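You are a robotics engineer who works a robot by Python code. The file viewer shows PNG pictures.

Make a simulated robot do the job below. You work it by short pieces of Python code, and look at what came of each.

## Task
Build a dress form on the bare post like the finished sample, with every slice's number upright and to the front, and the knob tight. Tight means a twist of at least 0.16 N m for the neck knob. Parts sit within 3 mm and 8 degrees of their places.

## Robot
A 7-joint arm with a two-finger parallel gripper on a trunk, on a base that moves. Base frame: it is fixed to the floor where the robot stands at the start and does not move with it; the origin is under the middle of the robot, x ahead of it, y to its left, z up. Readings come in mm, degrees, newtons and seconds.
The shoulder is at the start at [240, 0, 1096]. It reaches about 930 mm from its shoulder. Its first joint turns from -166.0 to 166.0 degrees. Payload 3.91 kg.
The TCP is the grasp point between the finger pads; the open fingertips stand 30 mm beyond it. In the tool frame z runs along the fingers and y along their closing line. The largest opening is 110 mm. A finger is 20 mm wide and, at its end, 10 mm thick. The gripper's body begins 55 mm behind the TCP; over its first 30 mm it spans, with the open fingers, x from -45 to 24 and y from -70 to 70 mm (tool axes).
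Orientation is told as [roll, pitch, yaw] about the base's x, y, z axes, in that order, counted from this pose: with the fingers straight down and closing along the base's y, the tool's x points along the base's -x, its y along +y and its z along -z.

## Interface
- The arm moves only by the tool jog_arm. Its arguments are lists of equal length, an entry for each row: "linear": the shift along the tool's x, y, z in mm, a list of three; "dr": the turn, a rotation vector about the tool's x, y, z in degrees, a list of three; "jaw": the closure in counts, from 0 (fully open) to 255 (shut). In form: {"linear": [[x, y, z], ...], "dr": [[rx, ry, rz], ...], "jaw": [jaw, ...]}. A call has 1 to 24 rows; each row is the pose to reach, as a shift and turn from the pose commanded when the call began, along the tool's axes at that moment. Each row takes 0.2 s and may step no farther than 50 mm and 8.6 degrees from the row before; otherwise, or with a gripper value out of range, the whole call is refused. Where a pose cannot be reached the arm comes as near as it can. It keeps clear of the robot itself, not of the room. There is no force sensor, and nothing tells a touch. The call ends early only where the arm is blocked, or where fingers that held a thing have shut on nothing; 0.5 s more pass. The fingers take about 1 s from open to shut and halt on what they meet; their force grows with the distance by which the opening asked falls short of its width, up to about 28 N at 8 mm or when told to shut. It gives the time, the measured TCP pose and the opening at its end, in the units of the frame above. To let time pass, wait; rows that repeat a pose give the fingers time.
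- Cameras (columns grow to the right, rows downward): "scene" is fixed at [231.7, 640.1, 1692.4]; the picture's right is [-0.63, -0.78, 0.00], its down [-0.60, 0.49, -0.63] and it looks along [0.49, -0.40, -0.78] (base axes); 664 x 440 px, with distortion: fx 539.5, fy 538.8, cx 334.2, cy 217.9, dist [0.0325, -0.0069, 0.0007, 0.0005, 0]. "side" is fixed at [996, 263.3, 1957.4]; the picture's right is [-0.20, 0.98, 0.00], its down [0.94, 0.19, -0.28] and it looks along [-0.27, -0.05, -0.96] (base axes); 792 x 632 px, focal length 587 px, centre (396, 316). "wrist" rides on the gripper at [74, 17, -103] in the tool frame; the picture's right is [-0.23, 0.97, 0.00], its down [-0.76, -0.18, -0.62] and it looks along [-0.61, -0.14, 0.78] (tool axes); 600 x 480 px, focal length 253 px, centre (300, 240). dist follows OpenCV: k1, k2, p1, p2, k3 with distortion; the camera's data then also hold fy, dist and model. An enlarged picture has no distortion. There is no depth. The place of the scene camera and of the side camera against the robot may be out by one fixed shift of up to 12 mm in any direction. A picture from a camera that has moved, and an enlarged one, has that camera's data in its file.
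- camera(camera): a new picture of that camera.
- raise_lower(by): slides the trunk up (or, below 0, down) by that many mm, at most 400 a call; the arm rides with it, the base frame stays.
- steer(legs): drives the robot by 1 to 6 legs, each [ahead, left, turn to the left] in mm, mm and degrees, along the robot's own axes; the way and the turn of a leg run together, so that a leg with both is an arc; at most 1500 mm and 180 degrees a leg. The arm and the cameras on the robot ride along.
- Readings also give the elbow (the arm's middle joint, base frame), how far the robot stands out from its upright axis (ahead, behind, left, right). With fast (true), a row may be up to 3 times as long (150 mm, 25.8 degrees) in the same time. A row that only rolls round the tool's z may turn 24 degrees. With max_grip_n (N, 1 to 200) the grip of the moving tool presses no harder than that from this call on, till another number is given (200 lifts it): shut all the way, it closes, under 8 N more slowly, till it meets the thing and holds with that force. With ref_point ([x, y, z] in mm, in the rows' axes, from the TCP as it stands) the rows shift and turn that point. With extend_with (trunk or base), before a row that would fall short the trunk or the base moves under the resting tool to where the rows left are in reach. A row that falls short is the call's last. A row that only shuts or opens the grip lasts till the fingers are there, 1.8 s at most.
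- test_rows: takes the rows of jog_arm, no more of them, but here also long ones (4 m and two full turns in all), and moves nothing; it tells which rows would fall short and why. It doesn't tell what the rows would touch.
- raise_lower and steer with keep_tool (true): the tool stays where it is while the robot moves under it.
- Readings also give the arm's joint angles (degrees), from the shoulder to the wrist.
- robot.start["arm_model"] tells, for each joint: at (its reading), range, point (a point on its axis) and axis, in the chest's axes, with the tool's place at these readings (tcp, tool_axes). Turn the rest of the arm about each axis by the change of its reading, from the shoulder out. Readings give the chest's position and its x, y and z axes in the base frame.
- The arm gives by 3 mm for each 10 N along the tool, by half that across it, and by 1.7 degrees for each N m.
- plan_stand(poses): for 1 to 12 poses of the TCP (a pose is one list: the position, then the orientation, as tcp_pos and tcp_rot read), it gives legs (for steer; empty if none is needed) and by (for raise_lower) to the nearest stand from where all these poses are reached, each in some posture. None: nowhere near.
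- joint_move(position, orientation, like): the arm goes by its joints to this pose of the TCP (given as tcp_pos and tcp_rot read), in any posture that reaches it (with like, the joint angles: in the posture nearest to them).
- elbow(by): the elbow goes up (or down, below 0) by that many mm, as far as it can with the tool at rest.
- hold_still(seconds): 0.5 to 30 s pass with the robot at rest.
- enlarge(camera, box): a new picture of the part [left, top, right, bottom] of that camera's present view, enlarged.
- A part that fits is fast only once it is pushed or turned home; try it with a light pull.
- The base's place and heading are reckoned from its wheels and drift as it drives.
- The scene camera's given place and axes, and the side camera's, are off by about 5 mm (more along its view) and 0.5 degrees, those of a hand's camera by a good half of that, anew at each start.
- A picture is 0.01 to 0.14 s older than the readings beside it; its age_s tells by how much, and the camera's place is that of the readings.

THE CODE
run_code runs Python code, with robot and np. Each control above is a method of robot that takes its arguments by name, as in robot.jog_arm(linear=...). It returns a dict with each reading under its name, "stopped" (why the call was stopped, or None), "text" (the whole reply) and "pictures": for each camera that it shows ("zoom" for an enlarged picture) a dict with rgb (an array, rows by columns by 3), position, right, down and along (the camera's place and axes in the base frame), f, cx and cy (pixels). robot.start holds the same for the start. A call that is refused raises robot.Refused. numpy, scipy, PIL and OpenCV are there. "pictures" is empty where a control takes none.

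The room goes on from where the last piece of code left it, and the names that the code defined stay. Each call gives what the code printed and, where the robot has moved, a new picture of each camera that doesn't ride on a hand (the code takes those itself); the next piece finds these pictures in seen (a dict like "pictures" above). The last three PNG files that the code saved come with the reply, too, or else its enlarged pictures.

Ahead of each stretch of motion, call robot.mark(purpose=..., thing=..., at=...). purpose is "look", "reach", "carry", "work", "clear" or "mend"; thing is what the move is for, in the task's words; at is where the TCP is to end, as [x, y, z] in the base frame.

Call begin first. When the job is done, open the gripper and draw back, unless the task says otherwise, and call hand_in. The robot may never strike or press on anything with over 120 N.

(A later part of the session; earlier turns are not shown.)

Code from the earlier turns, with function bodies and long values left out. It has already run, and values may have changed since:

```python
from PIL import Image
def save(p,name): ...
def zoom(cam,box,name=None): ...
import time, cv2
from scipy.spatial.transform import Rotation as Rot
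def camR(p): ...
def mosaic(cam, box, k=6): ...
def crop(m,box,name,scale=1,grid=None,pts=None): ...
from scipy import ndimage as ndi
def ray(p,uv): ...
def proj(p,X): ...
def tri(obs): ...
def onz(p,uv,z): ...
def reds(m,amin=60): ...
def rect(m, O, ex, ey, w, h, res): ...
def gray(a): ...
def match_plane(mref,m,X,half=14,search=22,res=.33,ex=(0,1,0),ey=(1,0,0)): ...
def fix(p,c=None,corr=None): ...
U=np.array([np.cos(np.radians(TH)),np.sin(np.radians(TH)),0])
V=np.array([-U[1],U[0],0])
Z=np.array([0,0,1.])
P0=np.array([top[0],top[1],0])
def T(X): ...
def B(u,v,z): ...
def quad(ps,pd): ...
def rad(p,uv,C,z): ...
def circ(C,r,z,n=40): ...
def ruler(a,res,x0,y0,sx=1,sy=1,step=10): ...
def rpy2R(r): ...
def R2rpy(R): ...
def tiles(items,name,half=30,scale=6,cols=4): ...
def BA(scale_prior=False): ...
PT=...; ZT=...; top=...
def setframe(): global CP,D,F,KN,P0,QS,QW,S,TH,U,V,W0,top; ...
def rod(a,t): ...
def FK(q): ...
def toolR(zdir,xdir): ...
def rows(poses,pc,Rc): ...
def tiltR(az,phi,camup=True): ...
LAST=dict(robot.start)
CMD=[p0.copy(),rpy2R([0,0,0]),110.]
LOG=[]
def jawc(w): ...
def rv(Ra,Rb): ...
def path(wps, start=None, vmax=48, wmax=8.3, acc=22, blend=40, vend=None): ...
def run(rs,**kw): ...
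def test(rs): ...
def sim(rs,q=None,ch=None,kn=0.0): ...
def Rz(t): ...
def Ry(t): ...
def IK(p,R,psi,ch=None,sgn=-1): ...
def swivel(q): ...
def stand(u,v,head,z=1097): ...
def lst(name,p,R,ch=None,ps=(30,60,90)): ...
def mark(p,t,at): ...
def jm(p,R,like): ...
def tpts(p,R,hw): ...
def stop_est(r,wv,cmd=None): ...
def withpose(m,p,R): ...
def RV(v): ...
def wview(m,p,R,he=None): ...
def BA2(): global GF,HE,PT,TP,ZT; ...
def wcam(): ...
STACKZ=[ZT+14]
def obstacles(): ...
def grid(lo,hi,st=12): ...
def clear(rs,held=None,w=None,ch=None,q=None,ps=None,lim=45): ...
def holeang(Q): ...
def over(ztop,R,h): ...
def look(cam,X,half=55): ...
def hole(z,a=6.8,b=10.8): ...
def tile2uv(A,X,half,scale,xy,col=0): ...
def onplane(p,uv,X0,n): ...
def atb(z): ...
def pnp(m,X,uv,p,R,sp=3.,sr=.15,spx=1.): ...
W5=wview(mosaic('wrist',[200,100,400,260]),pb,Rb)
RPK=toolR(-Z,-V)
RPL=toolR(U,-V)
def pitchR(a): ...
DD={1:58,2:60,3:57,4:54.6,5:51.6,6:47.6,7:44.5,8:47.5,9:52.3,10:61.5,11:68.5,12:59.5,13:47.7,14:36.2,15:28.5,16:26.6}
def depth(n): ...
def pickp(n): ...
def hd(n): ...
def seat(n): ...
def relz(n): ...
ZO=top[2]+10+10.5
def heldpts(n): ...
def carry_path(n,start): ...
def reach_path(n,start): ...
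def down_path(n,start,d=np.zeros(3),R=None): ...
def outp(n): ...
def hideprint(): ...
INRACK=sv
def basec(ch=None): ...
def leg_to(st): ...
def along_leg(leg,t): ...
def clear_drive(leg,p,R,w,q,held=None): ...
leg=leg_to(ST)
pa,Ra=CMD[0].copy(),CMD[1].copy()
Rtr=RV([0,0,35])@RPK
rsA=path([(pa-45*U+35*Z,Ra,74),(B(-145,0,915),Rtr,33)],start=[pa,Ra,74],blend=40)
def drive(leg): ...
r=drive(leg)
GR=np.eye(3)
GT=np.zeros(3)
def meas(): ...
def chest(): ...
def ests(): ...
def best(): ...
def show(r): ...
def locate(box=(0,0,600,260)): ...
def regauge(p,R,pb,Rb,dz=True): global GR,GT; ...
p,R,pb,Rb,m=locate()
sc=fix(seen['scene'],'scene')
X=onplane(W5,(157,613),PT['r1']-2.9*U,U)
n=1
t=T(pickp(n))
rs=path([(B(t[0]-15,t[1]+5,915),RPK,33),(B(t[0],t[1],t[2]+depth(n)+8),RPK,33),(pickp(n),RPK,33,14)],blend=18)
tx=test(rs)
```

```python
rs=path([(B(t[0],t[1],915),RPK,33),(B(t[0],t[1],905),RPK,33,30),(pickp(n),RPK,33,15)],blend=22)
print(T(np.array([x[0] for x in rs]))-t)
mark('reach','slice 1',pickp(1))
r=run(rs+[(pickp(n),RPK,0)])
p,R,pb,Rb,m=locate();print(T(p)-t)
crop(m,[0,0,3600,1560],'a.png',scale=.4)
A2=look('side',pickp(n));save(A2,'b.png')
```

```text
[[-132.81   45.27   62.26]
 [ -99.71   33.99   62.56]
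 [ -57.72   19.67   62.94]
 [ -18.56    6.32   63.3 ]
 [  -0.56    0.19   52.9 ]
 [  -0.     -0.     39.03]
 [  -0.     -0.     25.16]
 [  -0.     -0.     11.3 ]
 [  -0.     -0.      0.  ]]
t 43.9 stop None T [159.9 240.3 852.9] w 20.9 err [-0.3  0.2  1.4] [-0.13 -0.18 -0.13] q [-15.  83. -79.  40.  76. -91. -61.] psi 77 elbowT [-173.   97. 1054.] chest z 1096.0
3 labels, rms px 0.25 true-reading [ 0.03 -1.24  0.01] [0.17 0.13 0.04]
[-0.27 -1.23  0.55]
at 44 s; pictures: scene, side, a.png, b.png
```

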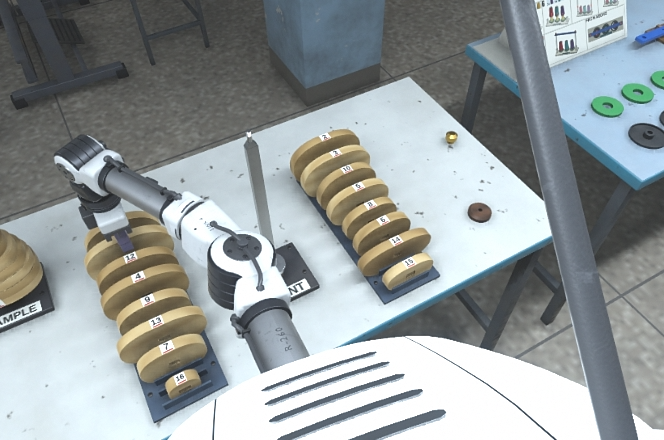

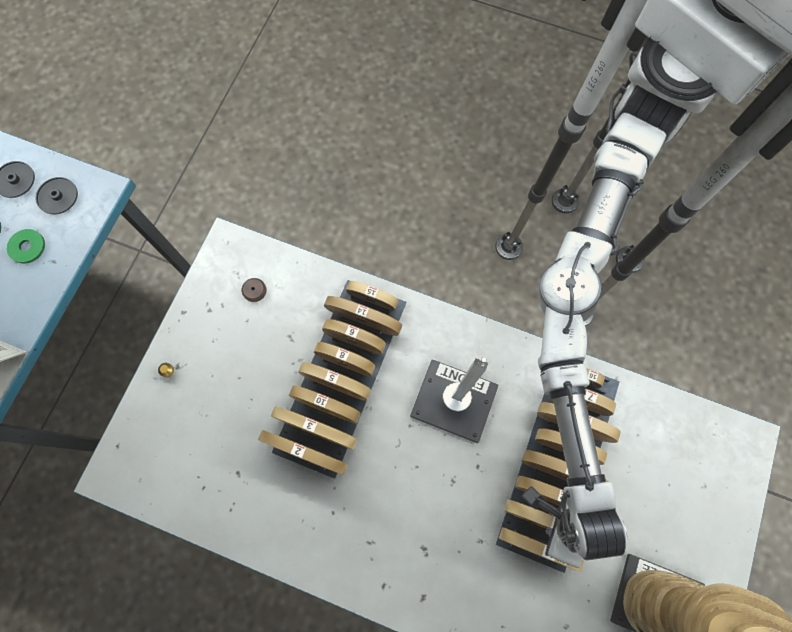

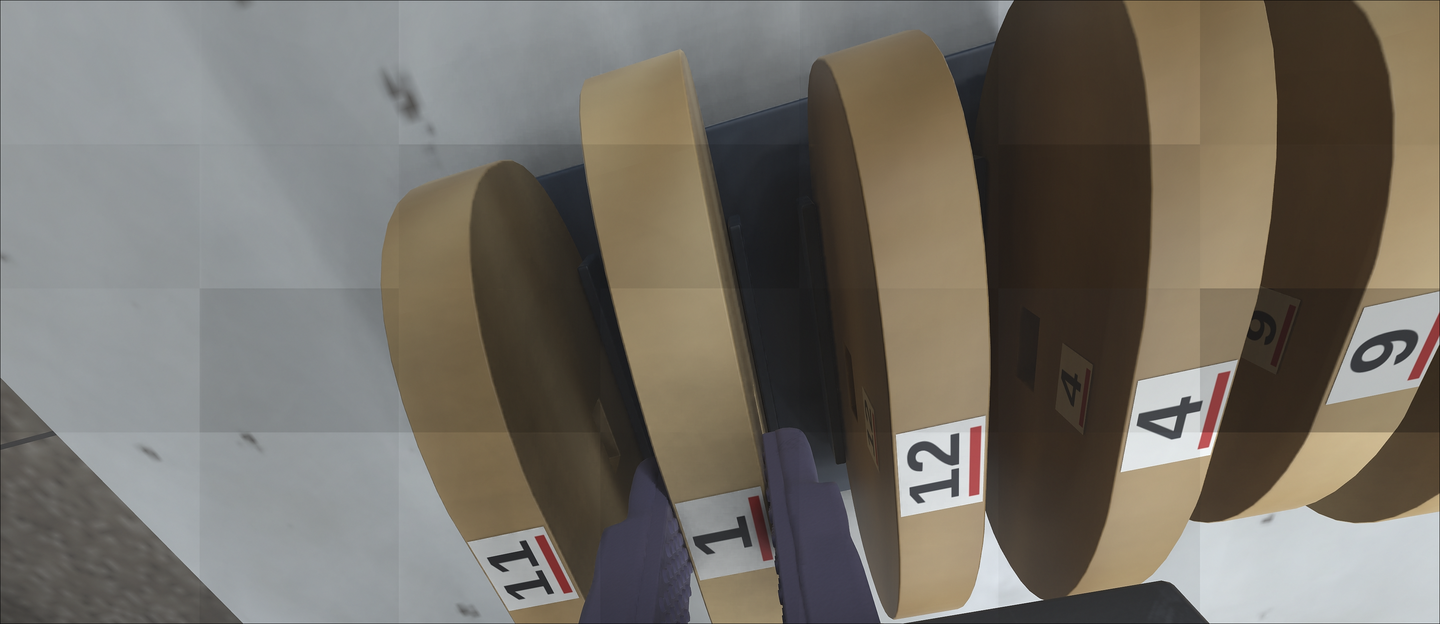

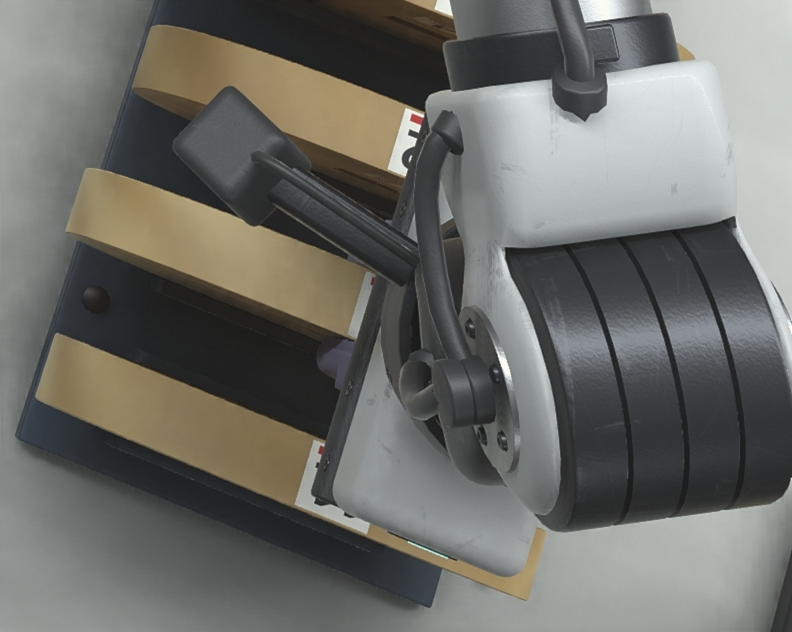

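```python
for k,uv,du in ((4,(1028,350),18.1),(12,(852,383),18.1),(11,(607,432),-2.9)): print(k,T(onplane(wview(m,p,R),np.array(uv)/.4,PT['r%d'%k]+du*U,U))-T(PT['r%d'%k]))
def carry_path(n,start,d=np.zeros(3),R=None):
    t=T(start[0]);sg=np.sign(t[1]);pO=B(-hd(n),0,ZO)+d;R=RPL if R is None else R
    H=T(PT['r%d'%n])[2]-ZT
    return path([(start[0]+30*Z,start[1],0,25),(start[0]+max(H,100)*Z,start[1],0),(B(.45*t[0]+5,sg*215,1115),pitchR(38),0),(B(-hd(n)+25,sg*125,ZO+34),pitchR(3),0),(pO+17*Z+sg*18*V,R,0),(pO,R,0)],start=start,blend=42)
rs=carry_path(1,list(CMD));clear(rs,heldpts(1),21);tx=test(rs+down_path(1,list(rs[-1]))+[(outp(1),RPL,0)]);print(tx);assert 'every row' in tx
mark('carry','slice 1',B(-hd(1),0,relz(1)))
r=run(rs)
pb,Rb=best();print(pb-CMD[0],np.degrees(rv(CMD[1],Rb)))
zt=pb[2]+10.5
Xc=B(0,0,zt);A1=look('scene',Xc);A2=look('side',Xc)
pts=hole(zt)
tiles([(A,proj(A,Xc),proj(A,pts)) for A in (A1,A2)],'a.png',half=180,scale=2,cols=2)
W6=wview(mosaic('wrist',[0,0,600,300]),pb,Rb)
crop(W6,[0,0,3600,1800],'b.png',scale=.4,pts=proj(W6,np.vstack([top,hole(top[2]-31.2,6,10)])))
```

```text
4 [ 18.1   -0.18 -52.77]
12 [ 18.1   -1.59 -55.24]
11 [ -2.9   -0.79 -70.08]
18 rows; clearances {'fing-s11': (19, 0), 'fing-s12': (19, 0), 'held-table': (22, 0), 'held-s11': (29, 2), 'held-s12': (29, 0), 'held-rack1': (0, 0), 'held-post': (10, 17), 'fing-post': (26, 17)} 
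  sim end q [ 67.  77. -72. 142.  24. -51. -27.] psi [77, 77, 80, 83, 83, 74, 72] maxerr 0.0
every row is in reach
t 48.1 stop None T [ -63.2    1.9 1161.1] w 20.7 err [-0.9  2.1  2.7] [-0.3   0.05 -0.13] q [ 67.  78. -72. 142.  24. -52. -27.] psi 72 elbowT [-515. -223. 1029.] chest z 1096.3
[-0.78  1.56  1.88] [-0.27  0.11 -0.26]
at 48 s; pictures: scene, side, a.png, b.png
```

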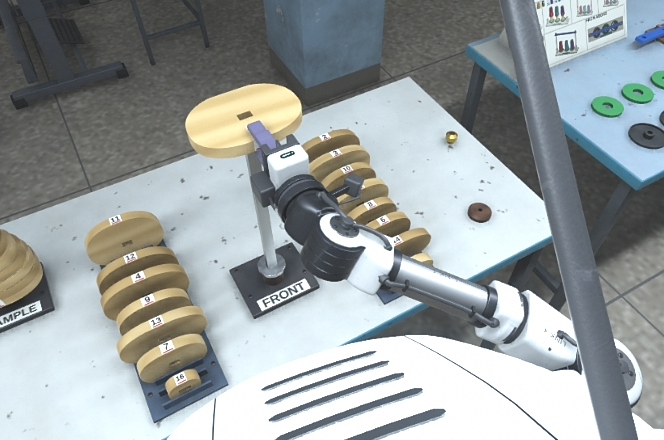

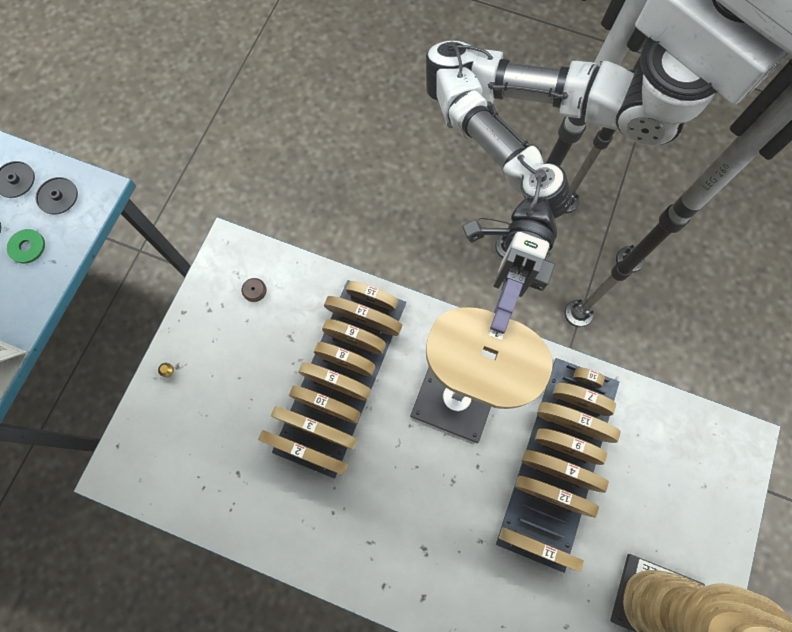

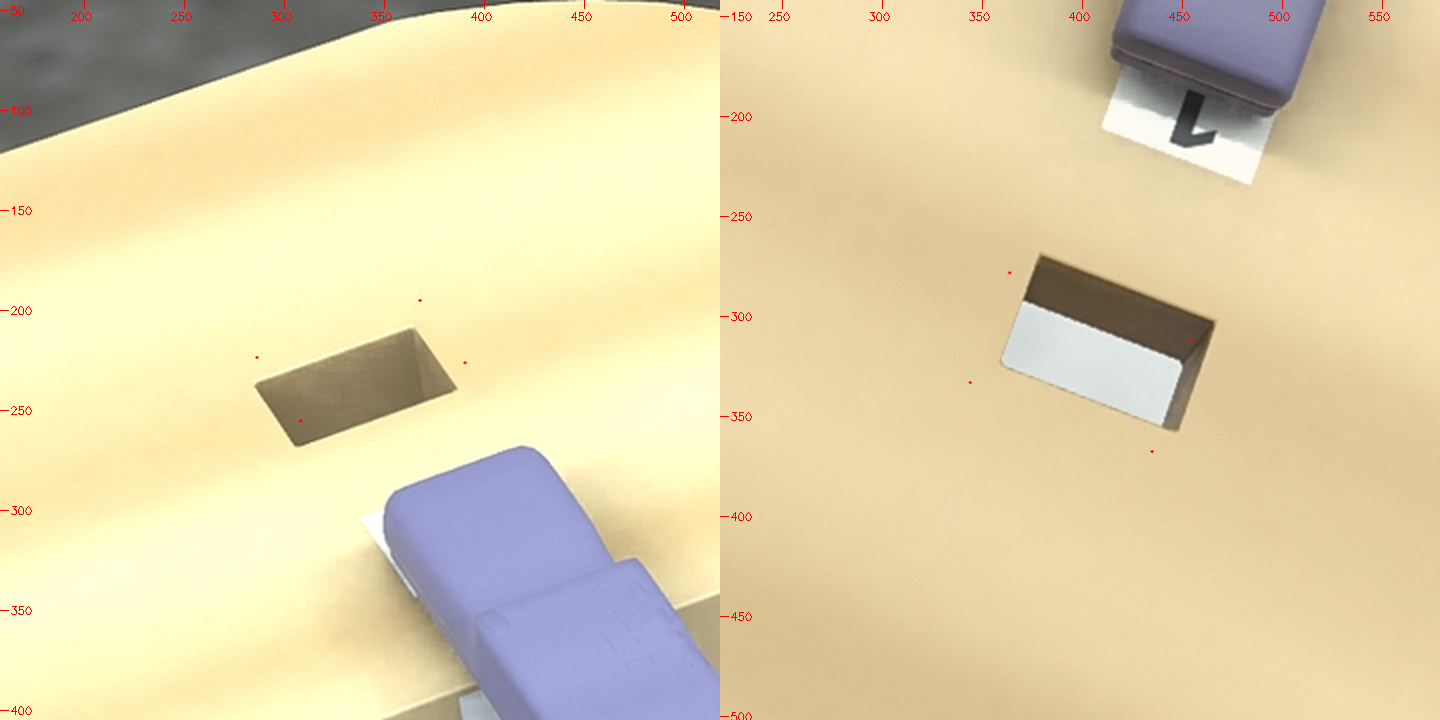

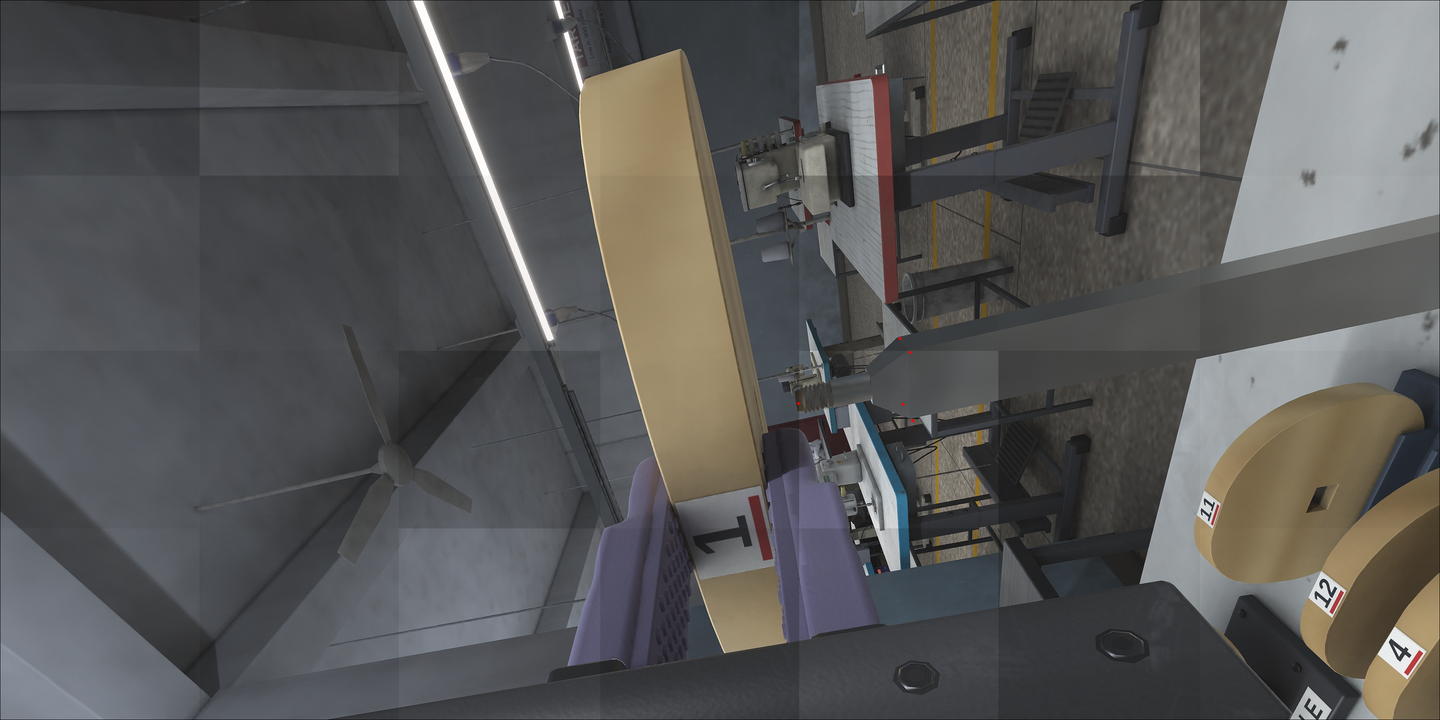

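```python
def fit_rect(A,z,rng=12,res=.1):
    bestv=None;Hh=24
    for yaw in np.arange(-4,4.01,.25):
        Y=RV([0,0,yaw]);eu,ev=Y@U,Y@V;O=B(0,0,z)-Hh*(eu+ev)
        I=cv2.GaussianBlur(rect(A,O,eu,ev,2*Hh,2*Hh,res).astype(np.float32),(0,0),1.5)
        gx=np.abs(np.gradient(I,axis=1)).sum(2)**.7;gy=np.abs(np.gradient(I,axis=0)).sum(2)**.7
        sx=ndi.uniform_filter1d(gx,195,0);sy=ndi.uniform_filter1d(gy,115,1)
        sh=lambda a,d,ax:np.roll(a,d,ax)
        sc=(sh(sx,68,1)*sh(sx,-68,1)*sh(sy,108,0)*sh(sy,-108,0))**.25
        c=int(Hh/res);k=int(rng/res);sub=sc[c-k:c+k,c-k:c+k];j,i=np.unravel_index(sub.argmax(),sub.shape)
        if bestv is None or sub[j,i]>bestv[0]: bestv=(sub[j,i],O+(i+c-k+.5)*res*eu+(j+c-k+.5)*res*ev,yaw)
    return bestv
def measure_hole(name='a.png'):
    pb,Rb=best();zt=pb[2]+10.5;Xc=B(0,0,zt);A1=look('scene',Xc);A2=look('side',Xc)
    s1,X1,y1=fit_rect(A1,zt);s2,X2,y2=fit_rect(A2,zt)
    X,e=tri([(A1,proj(A1,X1)),(A2,proj(A2,X2))]);ok=e.max()<.3 and abs(X[2]-zt)<3.5
    print('hole',T(X),'e',e.round(2),'scores %.1f %.1f'%(s1,s2),'yaw',y1,y2,'dz %.1f'%(X[2]-zt),'side only',T(X2),'tilt',np.degrees(rv(RPL,Rb)),'OK' if ok else 'BAD')
    if not ok: X=X2
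    Y=RV([0,0,y2]);pts=X+(hole(0)-P0)@Y.T
    tiles([(A,proj(A,Xc),proj(A,pts)) for A in (A1,A2)],name,half=130,scale=1.5,cols=2)
    return X,y2,ok,Rb
X,yaw,ok,Rb=measure_hole()
W6r=W6
for k,uv in ((11,(1320,498)),): print(k,T(onplane(W6,np.array(uv)/.4,PT['r%d'%k]-2.9*U,U))-T(PT['r%d'%k]))
```

```text
hole [  -3.43    2.26 1169.96] e [0.01 0.01] scores 15.4 11.5 yaw 0.0 -0.75 dz -0.8 side only [  -3.22    2.19 1170.75] tilt [-0.27  0.11 -0.26] OK
11 [ -2.9   -2.49 -63.76]
at 48 s; pictures: a.png
```

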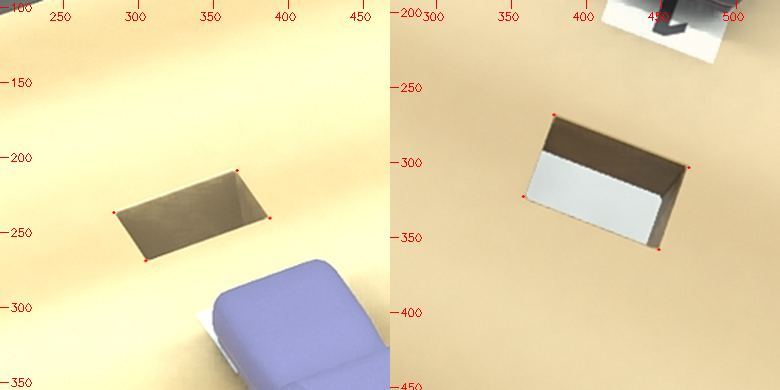

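```python
def fit_rect(A,z,rng=12,res=.1):
    bestv=None;Hh=24
    for yaw in np.arange(-4,4.01,.25):
        Y=RV([0,0,yaw]);eu,ev=Y@U,Y@V;O=B(0,0,z)-Hh*(eu+ev)
        I=cv2.GaussianBlur(rect(A,O,eu,ev,2*Hh,2*Hh,res).astype(np.float32),(0,0),1.5)
        gx=np.abs(np.gradient(I,axis=1)).sum(2)**.7;gy=np.abs(np.gradient(I,axis=0)).sum(2)**.7
        sx=ndi.uniform_filter1d(gx,195,0).clip(0);sy=ndi.uniform_filter1d(gy,115,1).clip(0)
        sh=lambda a,d,ax:np.roll(a,d,ax)
        sc=(sh(sx,66,1)*sh(sx,-66,1)*sh(sy,106,0)*sh(sy,-106,0))**.25
        c=int(Hh/res);k=int(rng/res);sub=sc[c-k:c+k,c-k:c+k];j,i=np.unravel_index(sub.argmax(),sub.shape)
        if bestv is None or sub[j,i]>bestv[0]: bestv=(sub[j,i],O+(i+c-k+.5)*res*eu+(j+c-k+.5)*res*ev,yaw)
    return bestv
X,yaw,ok,Rb=measure_hole()
tipu=[T(onz(A2,tile2uv(A2,Xc,180,2,xy,1),X[2]))-T(X) for xy in((1112,60),(1272,116))];print(tipu)
assert ok and max(t_[0] for t_ in tipu)<-29
def descend(n,X,yaw,Rb,extra=np.zeros(3)):
    t=T(X);pa=CMD[0]-t[0]*U-t[1]*V;zc=t[2]-10.5
    tl=np.degrees(rv(RPL,Rb));Y=RV([-.6*tl[0],-.6*tl[1],-.8*yaw]);Ra=Y@CMD[1];h=X-10.5*Z-CMD[0];pa=pa+h-Y@h
    f=lambda z:pa+(z-zc)*Z
    w=[(f(ZO-7),Ra,0,8),(f(1108),Ra,0,14),(f(min(relz(n)+14,1106))+extra,Ra,0,40),(f(relz(n))+extra,Ra,0,9)] if relz(n)<1104 else [(f(ZO-7),Ra,0,8),(f(relz(n)),Ra,0,11)]
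    rs=path(w,blend=4,acc=14);clear(rs,None,21,lim=30);run(rs)
    pb,Rb=best();print('at bottom',(pb-CMD[0])@np.c_[U,V,Z],np.degrees(rv(CMD[1],Rb)))
descend(1,X,yaw,Rb)
zt=seat(1)+21;Xc=B(0,0,zt);A1=look('scene',Xc);A2=look('side',Xc)
tiles([(A,proj(A,Xc),proj(A,hole(zt,6.6,10.6))) for A in (A1,A2)],'a.png',half=130,scale=2,cols=2)
save(wcam(),'b.png')
```

```text
hole [  -3.45    2.3  1169.99] e [0.02 0.02] scores 15.5 11.2 yaw 0.0 -0.25 dz -0.8 side only [  -3.24    2.26 1170.75] tilt [-0.27  0.11 -0.26] OK
[array([-31.4, -10.3,   0. ]), array([-31.81,   8.81,   0.  ])]
16 rows; clearances {'fing-post': (23, 15), 'body-table': (15, 15), 'cam-table': (30, 15), 'wrist-table': (28, 15)} 
  sim end q [ 102.   35. -127.  119.  -28.   -9.  -35.] psi [71, 69, 64, 55, 45, 40, 40] maxerr 0.0
t 51.8 stop None T [-59.    0.3 792.9] w 20.7 err [0.  2.9 2. ] [-0.1  -0.15 -0.03] q [ 102.   35. -128.  119.  -28.   -9.  -35.] psi 40 elbowT [-623.  -36.  788.] chest z 1096.3
at bottom [-0.51  2.03  0.77] [-0.05 -0.02 -0.02]
at 52 s; pictures: scene, side, a.png, b.png
```

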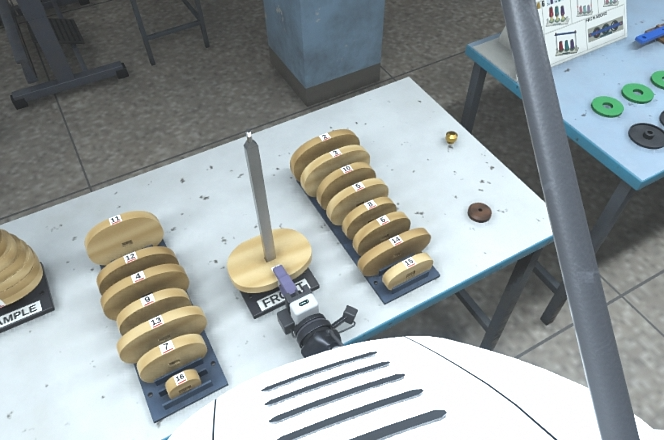

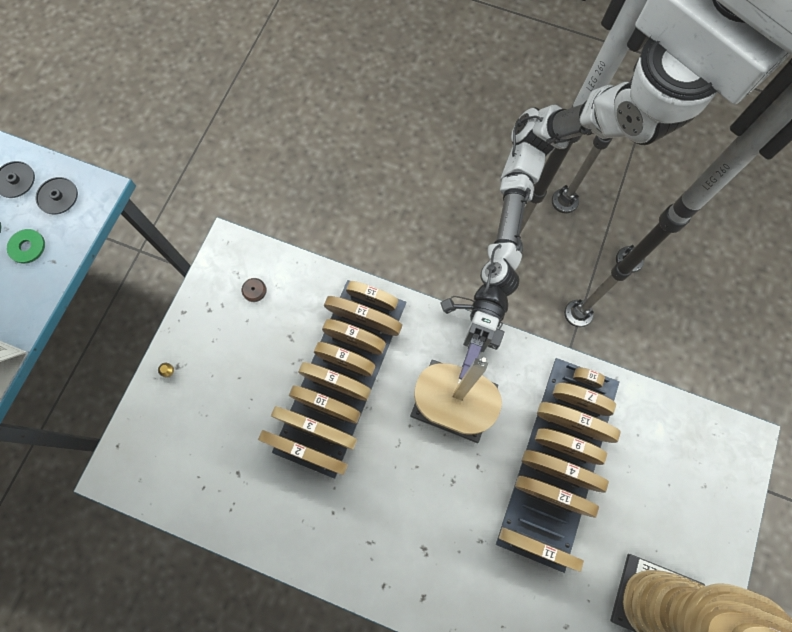

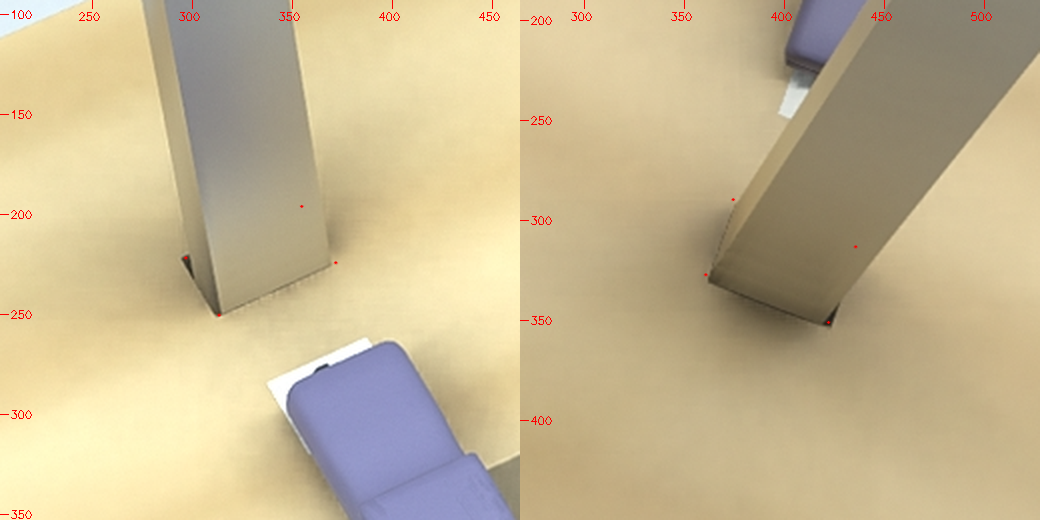

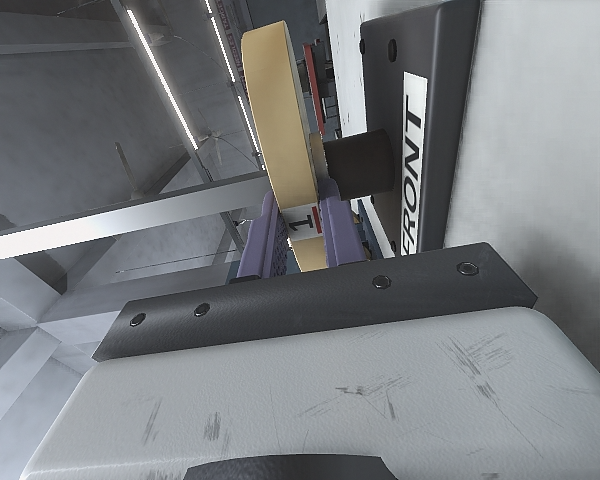

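```python
DD.update({1:55.3,2:58,3:55.5,4:53.5,11:65.5,12:57,10:59.5})
STACKZ[0]=seat(1)+21
pb,Rb=best();CMD[0]=CMD[0]+(pb-CMD[0])*4/3
pa,Ra=CMD[0].copy(),CMD[1].copy()
rsA=path([(pa-36*U,Ra,33,22),(pa-60*U+40*Z,pitchR(25),33),(B(-160,30,930),RPK,33)],start=[pa,Ra,33],blend=14)
clear(rsA);print(test(rsA))
for x in sim(rsA): print(x[0].round(),T(x[1]).round())
ST=stand(-490,-188,np.degrees(np.arctan2(chest()[1][1,0],chest()[1][0,0])));leg=leg_to(ST);print(leg);clear_drive(leg,rsA[-1][0],RPK,33,sim(rsA)[-1][0])
```

```text
14 rows; clearances {'body-table': (16, 0), 'fing-table': (42, 0), 'fing-plate': (29, 0), 'fing-post': (40, 0), 'fing-stack': (0, 0), 'cam-table': (31, 0), 'wrist-table': (29, 0)} 
  sim end q [ 53. 104. -90. 127. 101. -81. -43.] psi [41, 65, 86, 98, 102, 103] maxerr 0.0
every row is in reach
[ 106.   36. -131.  121.  -29.   -9.  -35.] [-641.  -31.  792.]
[ 109.   39. -134.  124.  -29.  -10.  -34.] [-661.  -36.  802.]
[ 100.   47. -130.  129.  -22.  -21.  -33.] [-656.  -89.  836.]
[  92.   57. -125.  135.  -12.  -32.  -32.] [-640. -142.  883.]
[  85.   65. -120.  139.    0.  -41.  -32.] [-619. -180.  931.]
[  80.   73. -115.  142.   13.  -49.  -31.] [-591. -206.  975.]
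[  75.   80. -110.  143.   27.  -55.  -31.] [-563. -223. 1020.]
[  70.   86. -104.  143.   41.  -59.  -31.] [-536. -231. 1062.]
[  67.   92. -100.  141.   55.  -62.  -32.] [-512. -232. 1100.]
[ 63.  96. -96. 139.  69. -66. -35.] [-490. -228. 1131.]
[ 60.  99. -93. 135.  81. -70. -38.] [-470. -223. 1154.]
[ 57. 102. -91. 131.  91. -75. -41.] [-450. -216. 1170.]
[ 54. 103. -91. 128.  98. -80. -42.] [-435. -210. 1179.]
[ 53. 104. -90. 127. 101. -81. -43.] [-429. -207. 1182.]
[175, -268, 0.0]
0.0 tcp [-160.   30.  930.] base [-747.  234.    0.] 1 rows; clearances {} 
  sim end q [ 53. 104. -90. 127. 101. -81. -43.] psi [103, 103] maxerr 0.0
0.2 tcp [-152.  -34.  930.] base [-739.  171.   -0.] 1 rows; clearances {'body-post': (89, 0)} 
  sim end q [ 53. 104. -90. 127. 101. -81. -43.] psi [103, 103] maxerr 0.0
0.4 tcp [-144.  -97.  930.] base [-731.  107.   -0.] 1 rows; clearances {} 
  sim end q [ 53. 104. -90. 127. 101. -81. -43.] psi [103, 103] maxerr 0.0
0.6 tcp [-136. -161.  930.] base [-723.   44.   -0.] 1 rows; clearances {} 
  sim end q [ 53. 104. -90. 127. 101. -81. -43.] psi [103, 103] maxerr 0.0
0.8 tcp [-128. -224.  930.] base [-715.  -20.   -0.] 1 rows; clearances {} 
  sim end q [ 53. 104. -90. 127. 101. -81. -43.] psi [103, 103] maxerr 0.0
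1.0 tcp [-120. -288.  930.] base [-706.  -83.   -0.] 1 rows; clearances {} 
  sim end q [ 53. 104. -90. 127. 101. -81. -43.] psi [103, 103] maxerr 0.0
at 52 s; pictures: scene, side
```

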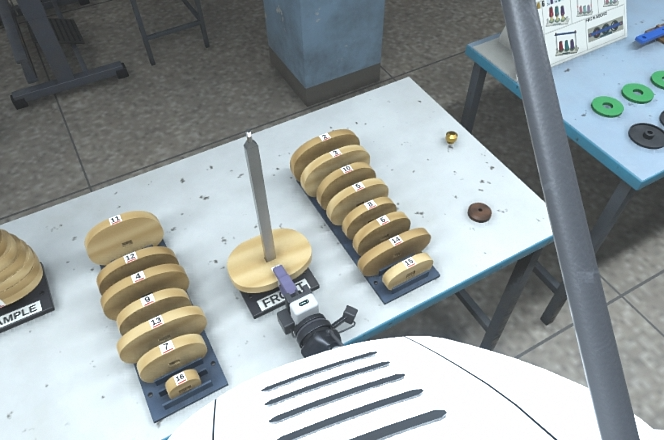

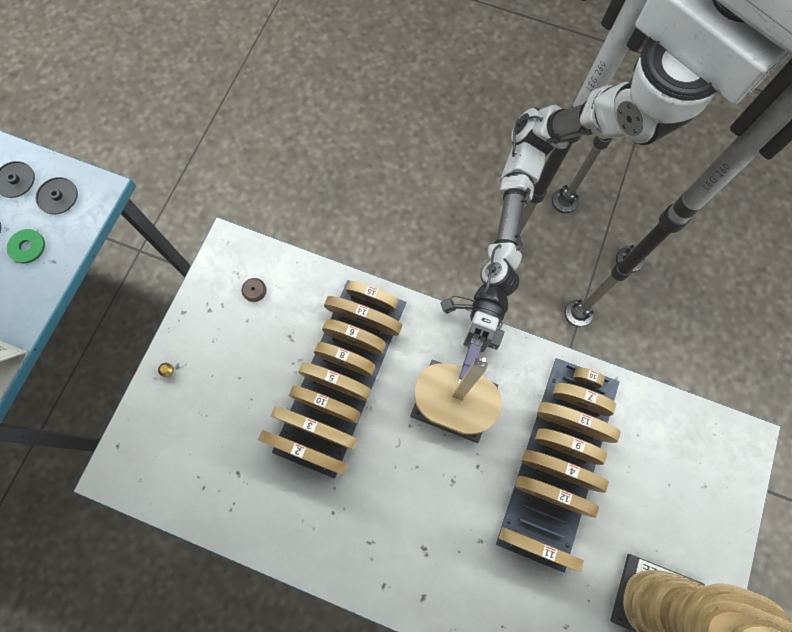

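```python
def legdist(sm,ch=None):
    c,Rc=ch or chest();L=c+Rc@[-15,-170,0];sh=c+100*Rc[:,0]
    return [round(min(np.linalg.norm((a+t*(x[1]-a)-L)[:2]) for a in (sh,x[2]) for t in np.linspace(0,1,11))) for x in sm]
rsA=path([(pa-33*U+14*V+5*Z,pitchR(11),44,30),(pa-52*U+25*V+45*Z,pitchR(35),40),(B(-150,40,930),RPK,33)],start=[pa,Ra,44],blend=14)
clear(rsA);print(test(rsA));print(legdist(sim([(pa,Ra,0)]+rsA)))
for p_,R_,w in rsA[:6]: print(T(p_+R_@[0,w/2,30]).round(1),T(p_+R_@[0,-w/2,30]).round(1))
```

```text
14 rows; clearances {'body-table': (20, 0), 'fing-table': (37, 0), 'fing-plate': (24, 0), 'fing-post': (30, 0), 'fing-stack': (0, 0), 'cam-table': (38, 0), 'wrist-table': (37, 0)} 
  sim end q [ 50.  92. -85. 125.  95. -93. -40.] psi [44, 64, 78, 85, 89, 89] maxerr 0.0
every row is in reach
[104, 108, 115, 124, 141, 156, 168, 176, 184, 189, 193, 197, 200, 201, 202]
[-38.8   3.9 769.8] [-36.7   3.8 813.8]
[-55.4  10.  769.6] [-49.5  10.  813.3]
[-69.   14.9 771.8] [-59.4  14.9 814.5]
[-78.3  18.3 781.6] [-63.8  18.3 821.5]
[-88.4  21.8 792.5] [-69.2  21.8 829. ]
[-98.6  25.3 804. ] [-75.4  25.3 836.5]
at 52 s; pictures: scene, side
```

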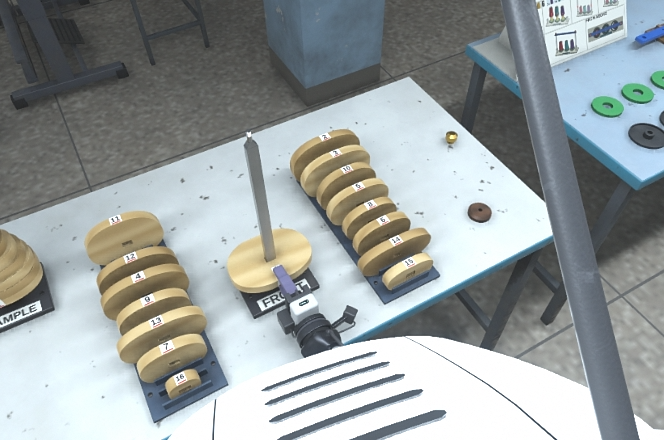

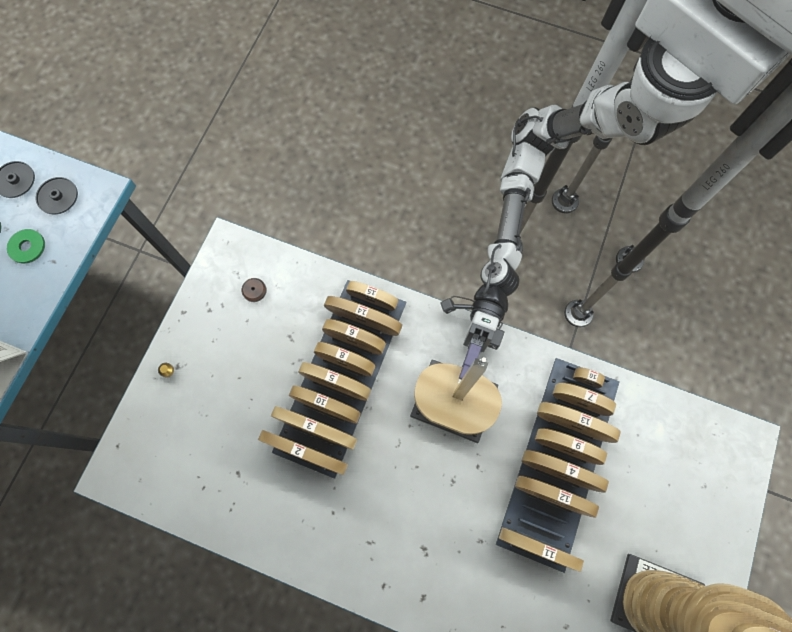

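```python
mark('clear','slice 1',rsA[-1][0])
r=run([(pa,Ra,44)]+rsA)
mark('reach','slice 2',pickp(2))
r=drive(leg)
p,R,pb,Rb,m=locate()
crop(m,[0,0,3600,1560],'a.png',scale=.3)
```

```text
t 55.9 stop None T [-150.3   37.7  928.9] w 34.6 err [-0.7 -2.2 -1.1] [-0.15 -0.28  0.27] q [ 50.  92. -85. 126.  94. -93. -41.] psi 89 elbowT [-415. -211. 1110.] chest z 1096.2
t 58.6 stop None T [-107.7 -273.2  928.5] w 34.6 err [ 0.7 -1.8 -2.8] [-0.13 -0.27  0.29] q [ 50.  92. -85. 125.  94. -93. -41.] psi 89 elbowT [-369. -525. 1109.] chest z 1097.4
[94.1, 407.7, -36.2] shoulder [-489.28 -181.36 1097.43]
6 labels, rms px 0.25 true-reading [-1.53 -2.8  -1.35] [0.21 0.12 0.12]
at 59 s; pictures: scene, side, a.png
```

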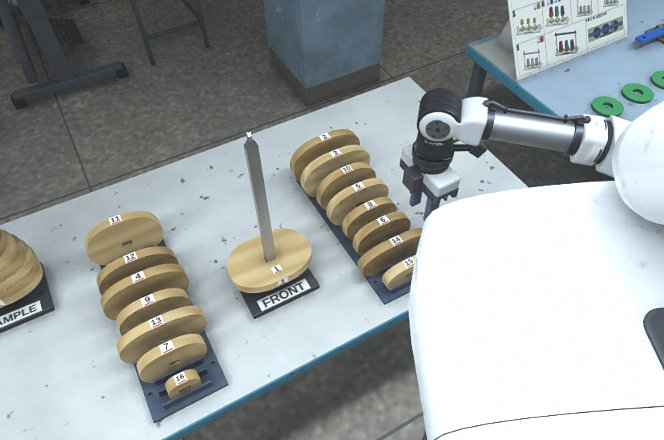

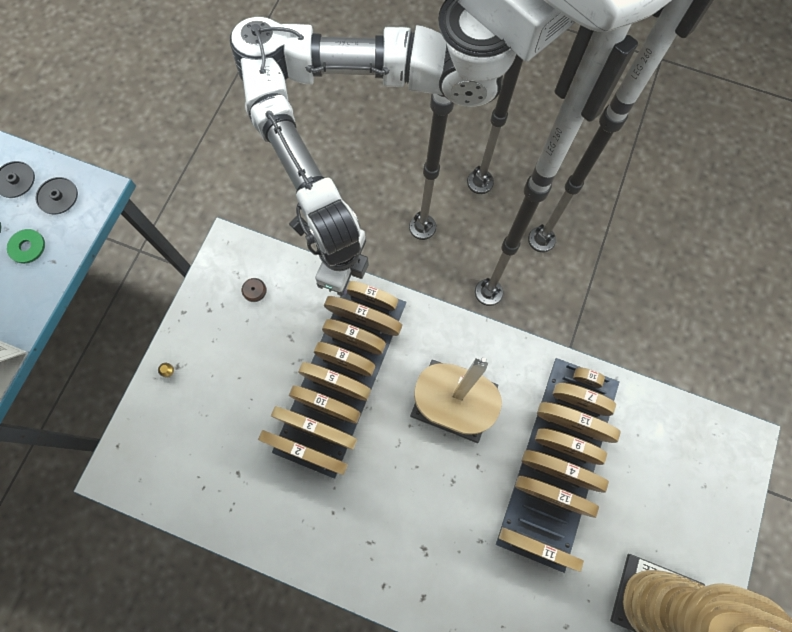

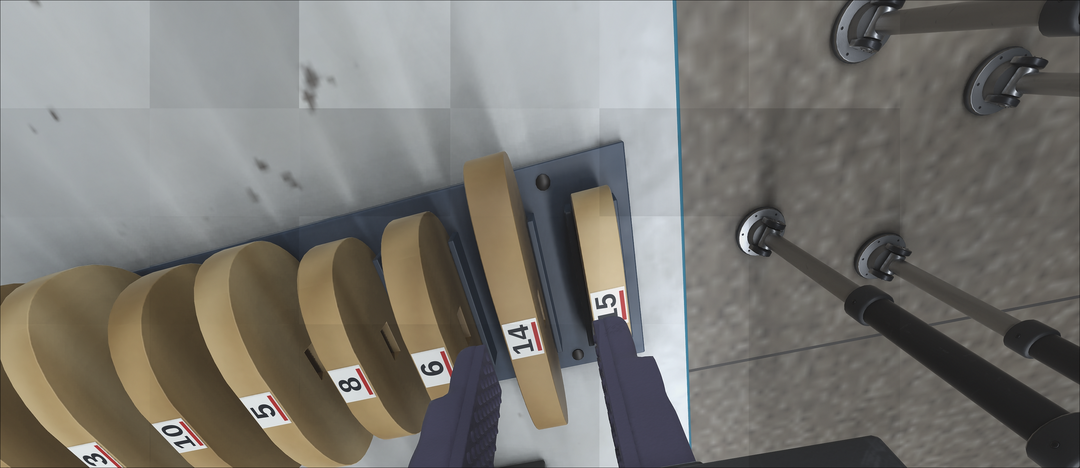

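```python
regauge(p,R,pb,Rb,dz=False);CMD[0]=p+[0,0,.8];CMD[1]=RV(.5*np.degrees(rv(CMD[1],R)))@CMD[1]
def final_in(n,zh):
    t=T(pickp(n));zs=t[2]+depth(n)+28
    return [(B(t[0],t[1],max(zh,zs+10)),RPK,33),(B(t[0],t[1],zs),RPK,33,30),(pickp(n),RPK,33,15)]
n=2;INRACK.discard(n)
rs=path(final_in(n,925),blend=22);clear(rs)
rs2=carry_path(n,[pickp(n),RPK,0]);q=sim(rs)[-1][0];clear(rs2,heldpts(n),21,q=q)
rs3=down_path(n,list(rs2[-1]))+[(outp(n),RPL,27)];q=sim(rs2,q)[-1][0];clear(rs3,None,21,q=q)
print(test(rs+rs2+rs3))
```

```text
13 rows; clearances {'fing-s3': (9, 12)} 
  sim end q [ -3.  86. -91.  38.  88. -87. -76.] psi [89, 89, 89, 90, 90, 90] maxerr 0.0
18 rows; clearances {'fing-s3': (19, 0), 'held-table': (22, 0), 'held-s3': (29, 0), 'held-rack-1': (0, 0), 'held-post': (10, 17), 'fing-post': (18, 17)} 
  sim end q [   9.  111.  -85.  142.   21. -105.   14.] psi [90, 89, 92, 94, 97, 107, 109] maxerr 0.0
15 rows; clearances {'fing-post': (18, 13), 'body-stack': (43, 13), 'fing-stack': (4, 13)} 
  sim end q [   1.   72. -132.  129.  -34. -114.   19.] psi [109, 109, 110, 111, 111, 89] maxerr 0.0
every row is in reach
at 59 s; pictures: scene, side
```

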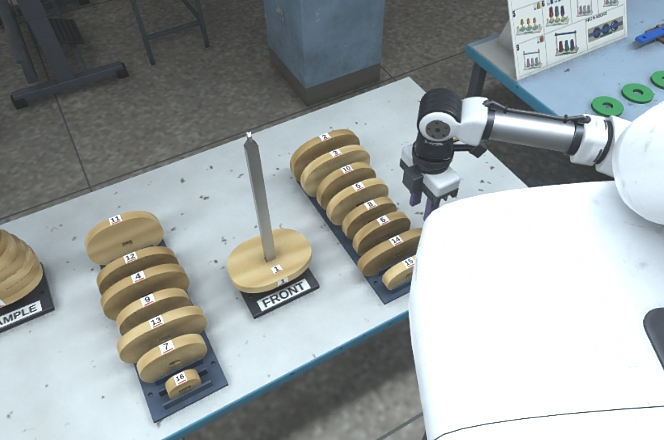

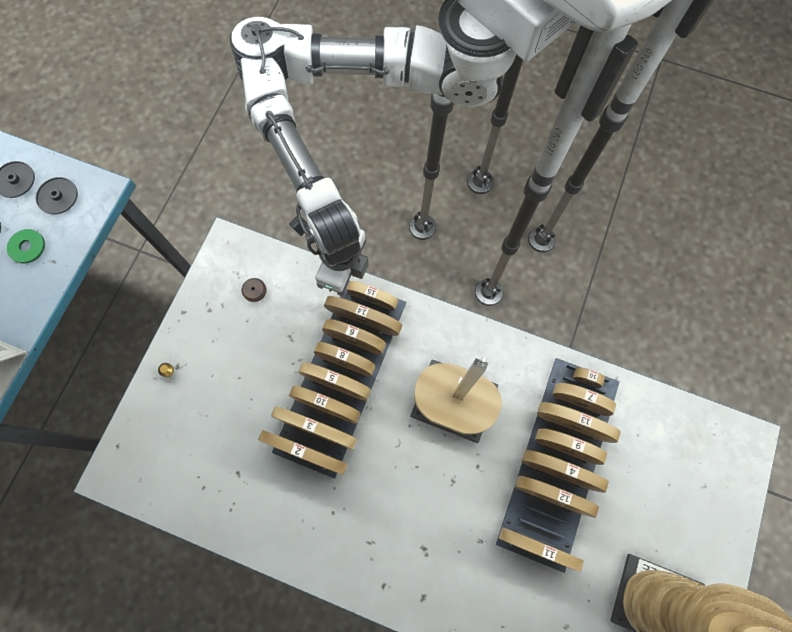

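```python
def grip_and_carry(n,rs):
    INRACK.discard(n)
    mark('reach','slice %d'%n,pickp(n))
    r=run(rs+[(pickp(n),RPK,0)]);assert 19<r['gripper_width']<22.5
    pb,Rb=best();print('pick err',(pb-CMD[0])@np.c_[U,V,Z]);assert np.linalg.norm(pb-CMD[0])<3.5
    save(wcam(),'b.png')
    rs=carry_path(n,list(CMD));clear(rs,heldpts(n),21,lim=25);tx=test(rs+down_path(n,list(rs[-1])));assert 'every row' in tx,tx
    mark('carry','slice %d'%n,B(-hd(n),0,relz(n)))
    r=run(rs)
    return measure_hole()
X,yaw,ok,Rb=grip_and_carry(2,rs)
```

```text
t 62.3 stop None T [ 211.  -239.7  849.9] w 20.8 err [0.9 0.1 2.1] [-0.13 -0.18  0.29] q [ -2.  86. -89.  38.  86. -87. -76.] psi 88 elbowT [-146. -297. 1072.] chest z 1094.3
pick err [ 0.53 -0.26  0.76]
18 rows; clearances {'fing-s3': (19, 0), 'held-table': (22, 0), 'held-rack-1': (0, 0), 'fing-post': (18, 17), 'held-post': (10, 17)} 
  sim end q [   9.  110.  -84.  142.   21. -106.   12.] psi [88, 87, 89, 91, 95, 104, 107] maxerr 0.0
t 66.3 stop None T [ -56.4   -1.  1157.6] w 20.8 err [-2.5 -0.6 -0.8] [-0.2   0.03  0.09] q [   9.  108.  -83.  142.   19. -107.   10.] psi 105 elbowT [-190. -350. 1212.] chest z 1097.4
hole [  -2.85   -0.81 1168.22] e [0.33 0.33] scores 13.0 9.3 yaw 0.0 0.25 dz 0.3 side only [  -2.85   -0.46 1167.88] tilt [-0.2   0.12  0.05] BAD
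at 66 s; pictures: scene, side, b.png, a.png
```

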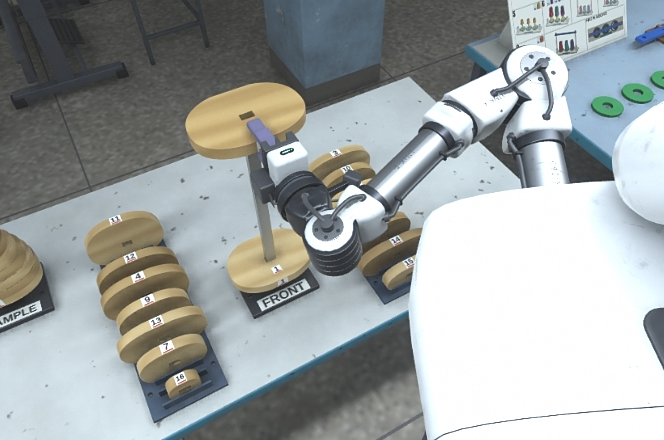

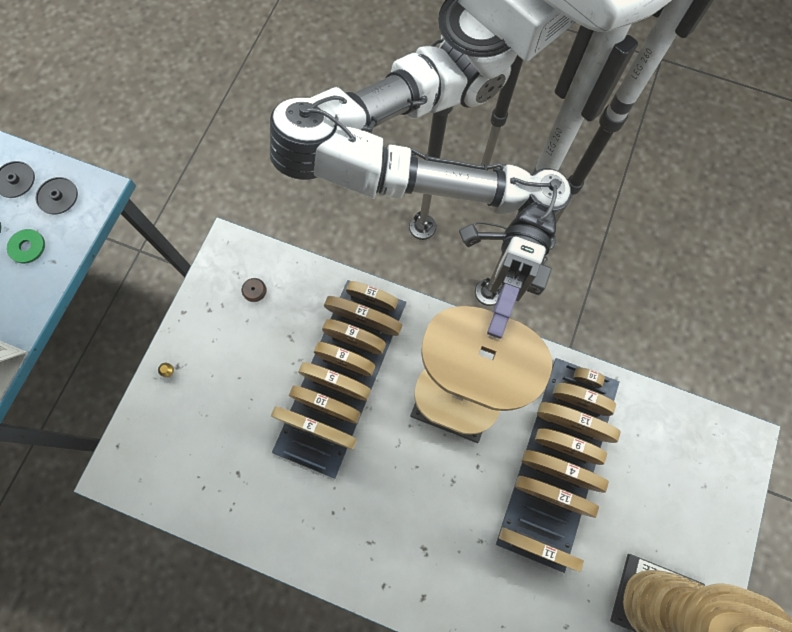

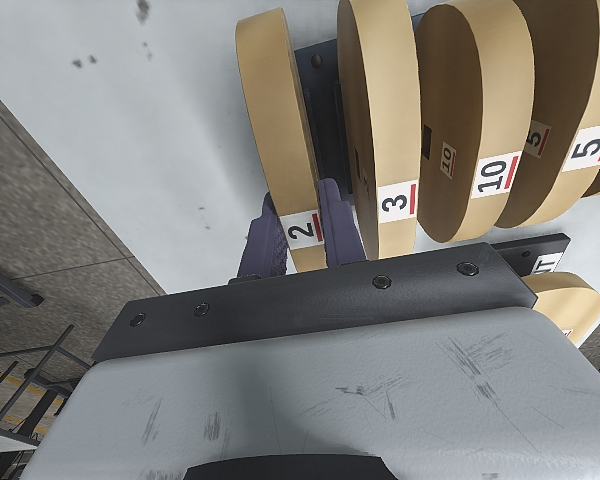

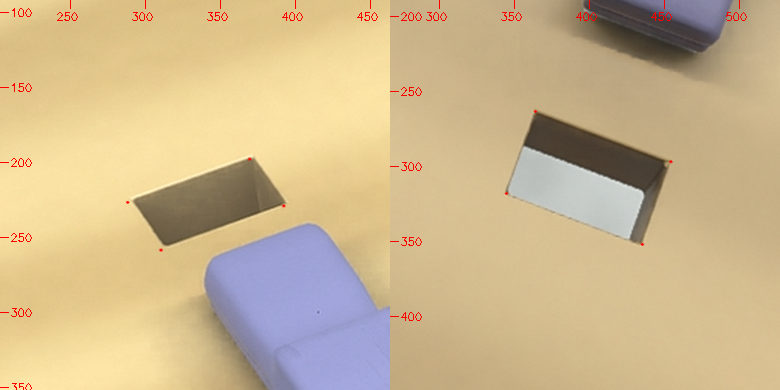

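```python
def fit_rect(A,z,rng=12,res=.1):
    bestv=None;Hh=24
    for yaw in np.arange(-4,4.01,.25):
        Y=RV([0,0,yaw]);eu,ev=Y@U,Y@V;O=B(0,0,z)-Hh*(eu+ev)
        I=cv2.GaussianBlur(rect(A,O,eu,ev,2*Hh,2*Hh,res).astype(np.float32),(0,0),2)
        gx=np.abs(np.gradient(I,axis=1)).sum(2)**.7;gy=np.abs(np.gradient(I,axis=0)).sum(2)**.7
        sx=ndi.uniform_filter1d(gx,195,0).clip(0);sy=ndi.uniform_filter1d(gy,115,1).clip(0)
        sh=lambda a,d,ax:np.roll(a,d,ax)
        for a,b in((64,104),(65,105),(66,106),(67,107)):
            sc=(sh(sx,a,1)*sh(sx,-a,1)*sh(sy,b,0)*sh(sy,-b,0))**.25
            c=int(Hh/res);k=int(rng/res);sub=sc[c-k:c+k,c-k:c+k];j,i=np.unravel_index(sub.argmax(),sub.shape)
            if bestv is None or sub[j,i]>bestv[0]: bestv=(sub[j,i],O+(i+c-k+.5)*res*eu+(j+c-k+.5)*res*ev,yaw);sz=(a,b)
    print(sz,end=' ');return bestv
X,yaw,ok,Rb=measure_hole();assert abs(T(X)[0]+2.85)<.5
descend(2,X,yaw,Rb)
def sideview(name,n):
    pb,Rb=best();m=wview(mosaic('wrist',[200,0,500,280],k=3),pb,Rb);Image.fromarray(m['rgb']).rotate(-103,Image.BICUBIC).save(name);return m
m=sideview('b.png',2)
```

```text
(67, 107) (67, 107) hole [  -2.85   -0.81 1168.22] e [0.33 0.33] scores 13.6 9.8 yaw 0.0 0.25 dz 0.3 side only [  -2.85   -0.46 1167.88] tilt [-0.2   0.12  0.05] BAD
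14 rows; clearances {'fing-post': (15, 0), 'fing-stack': (5, 13)} 
  sim end q [  -7.   84. -134.  124.  -19. -113.   34.] psi [105, 105, 106, 107, 108, 108] maxerr 0.0
t 69.4 stop None T [-52.5  -0.5 829.3] w 20.8 err [-1.6 -0.9 -3.6] [-0.19 -0.32  0.39] q [   4.   72. -129.  124.  -33. -106.   19.] psi 90 elbowT [-185. -333.  961.] chest z 1095.9
at bottom [-0.93 -1.11 -2.02] [-0.19 -0.31  0.39]
at 69 s; pictures: scene, side, a.png, b.png
```

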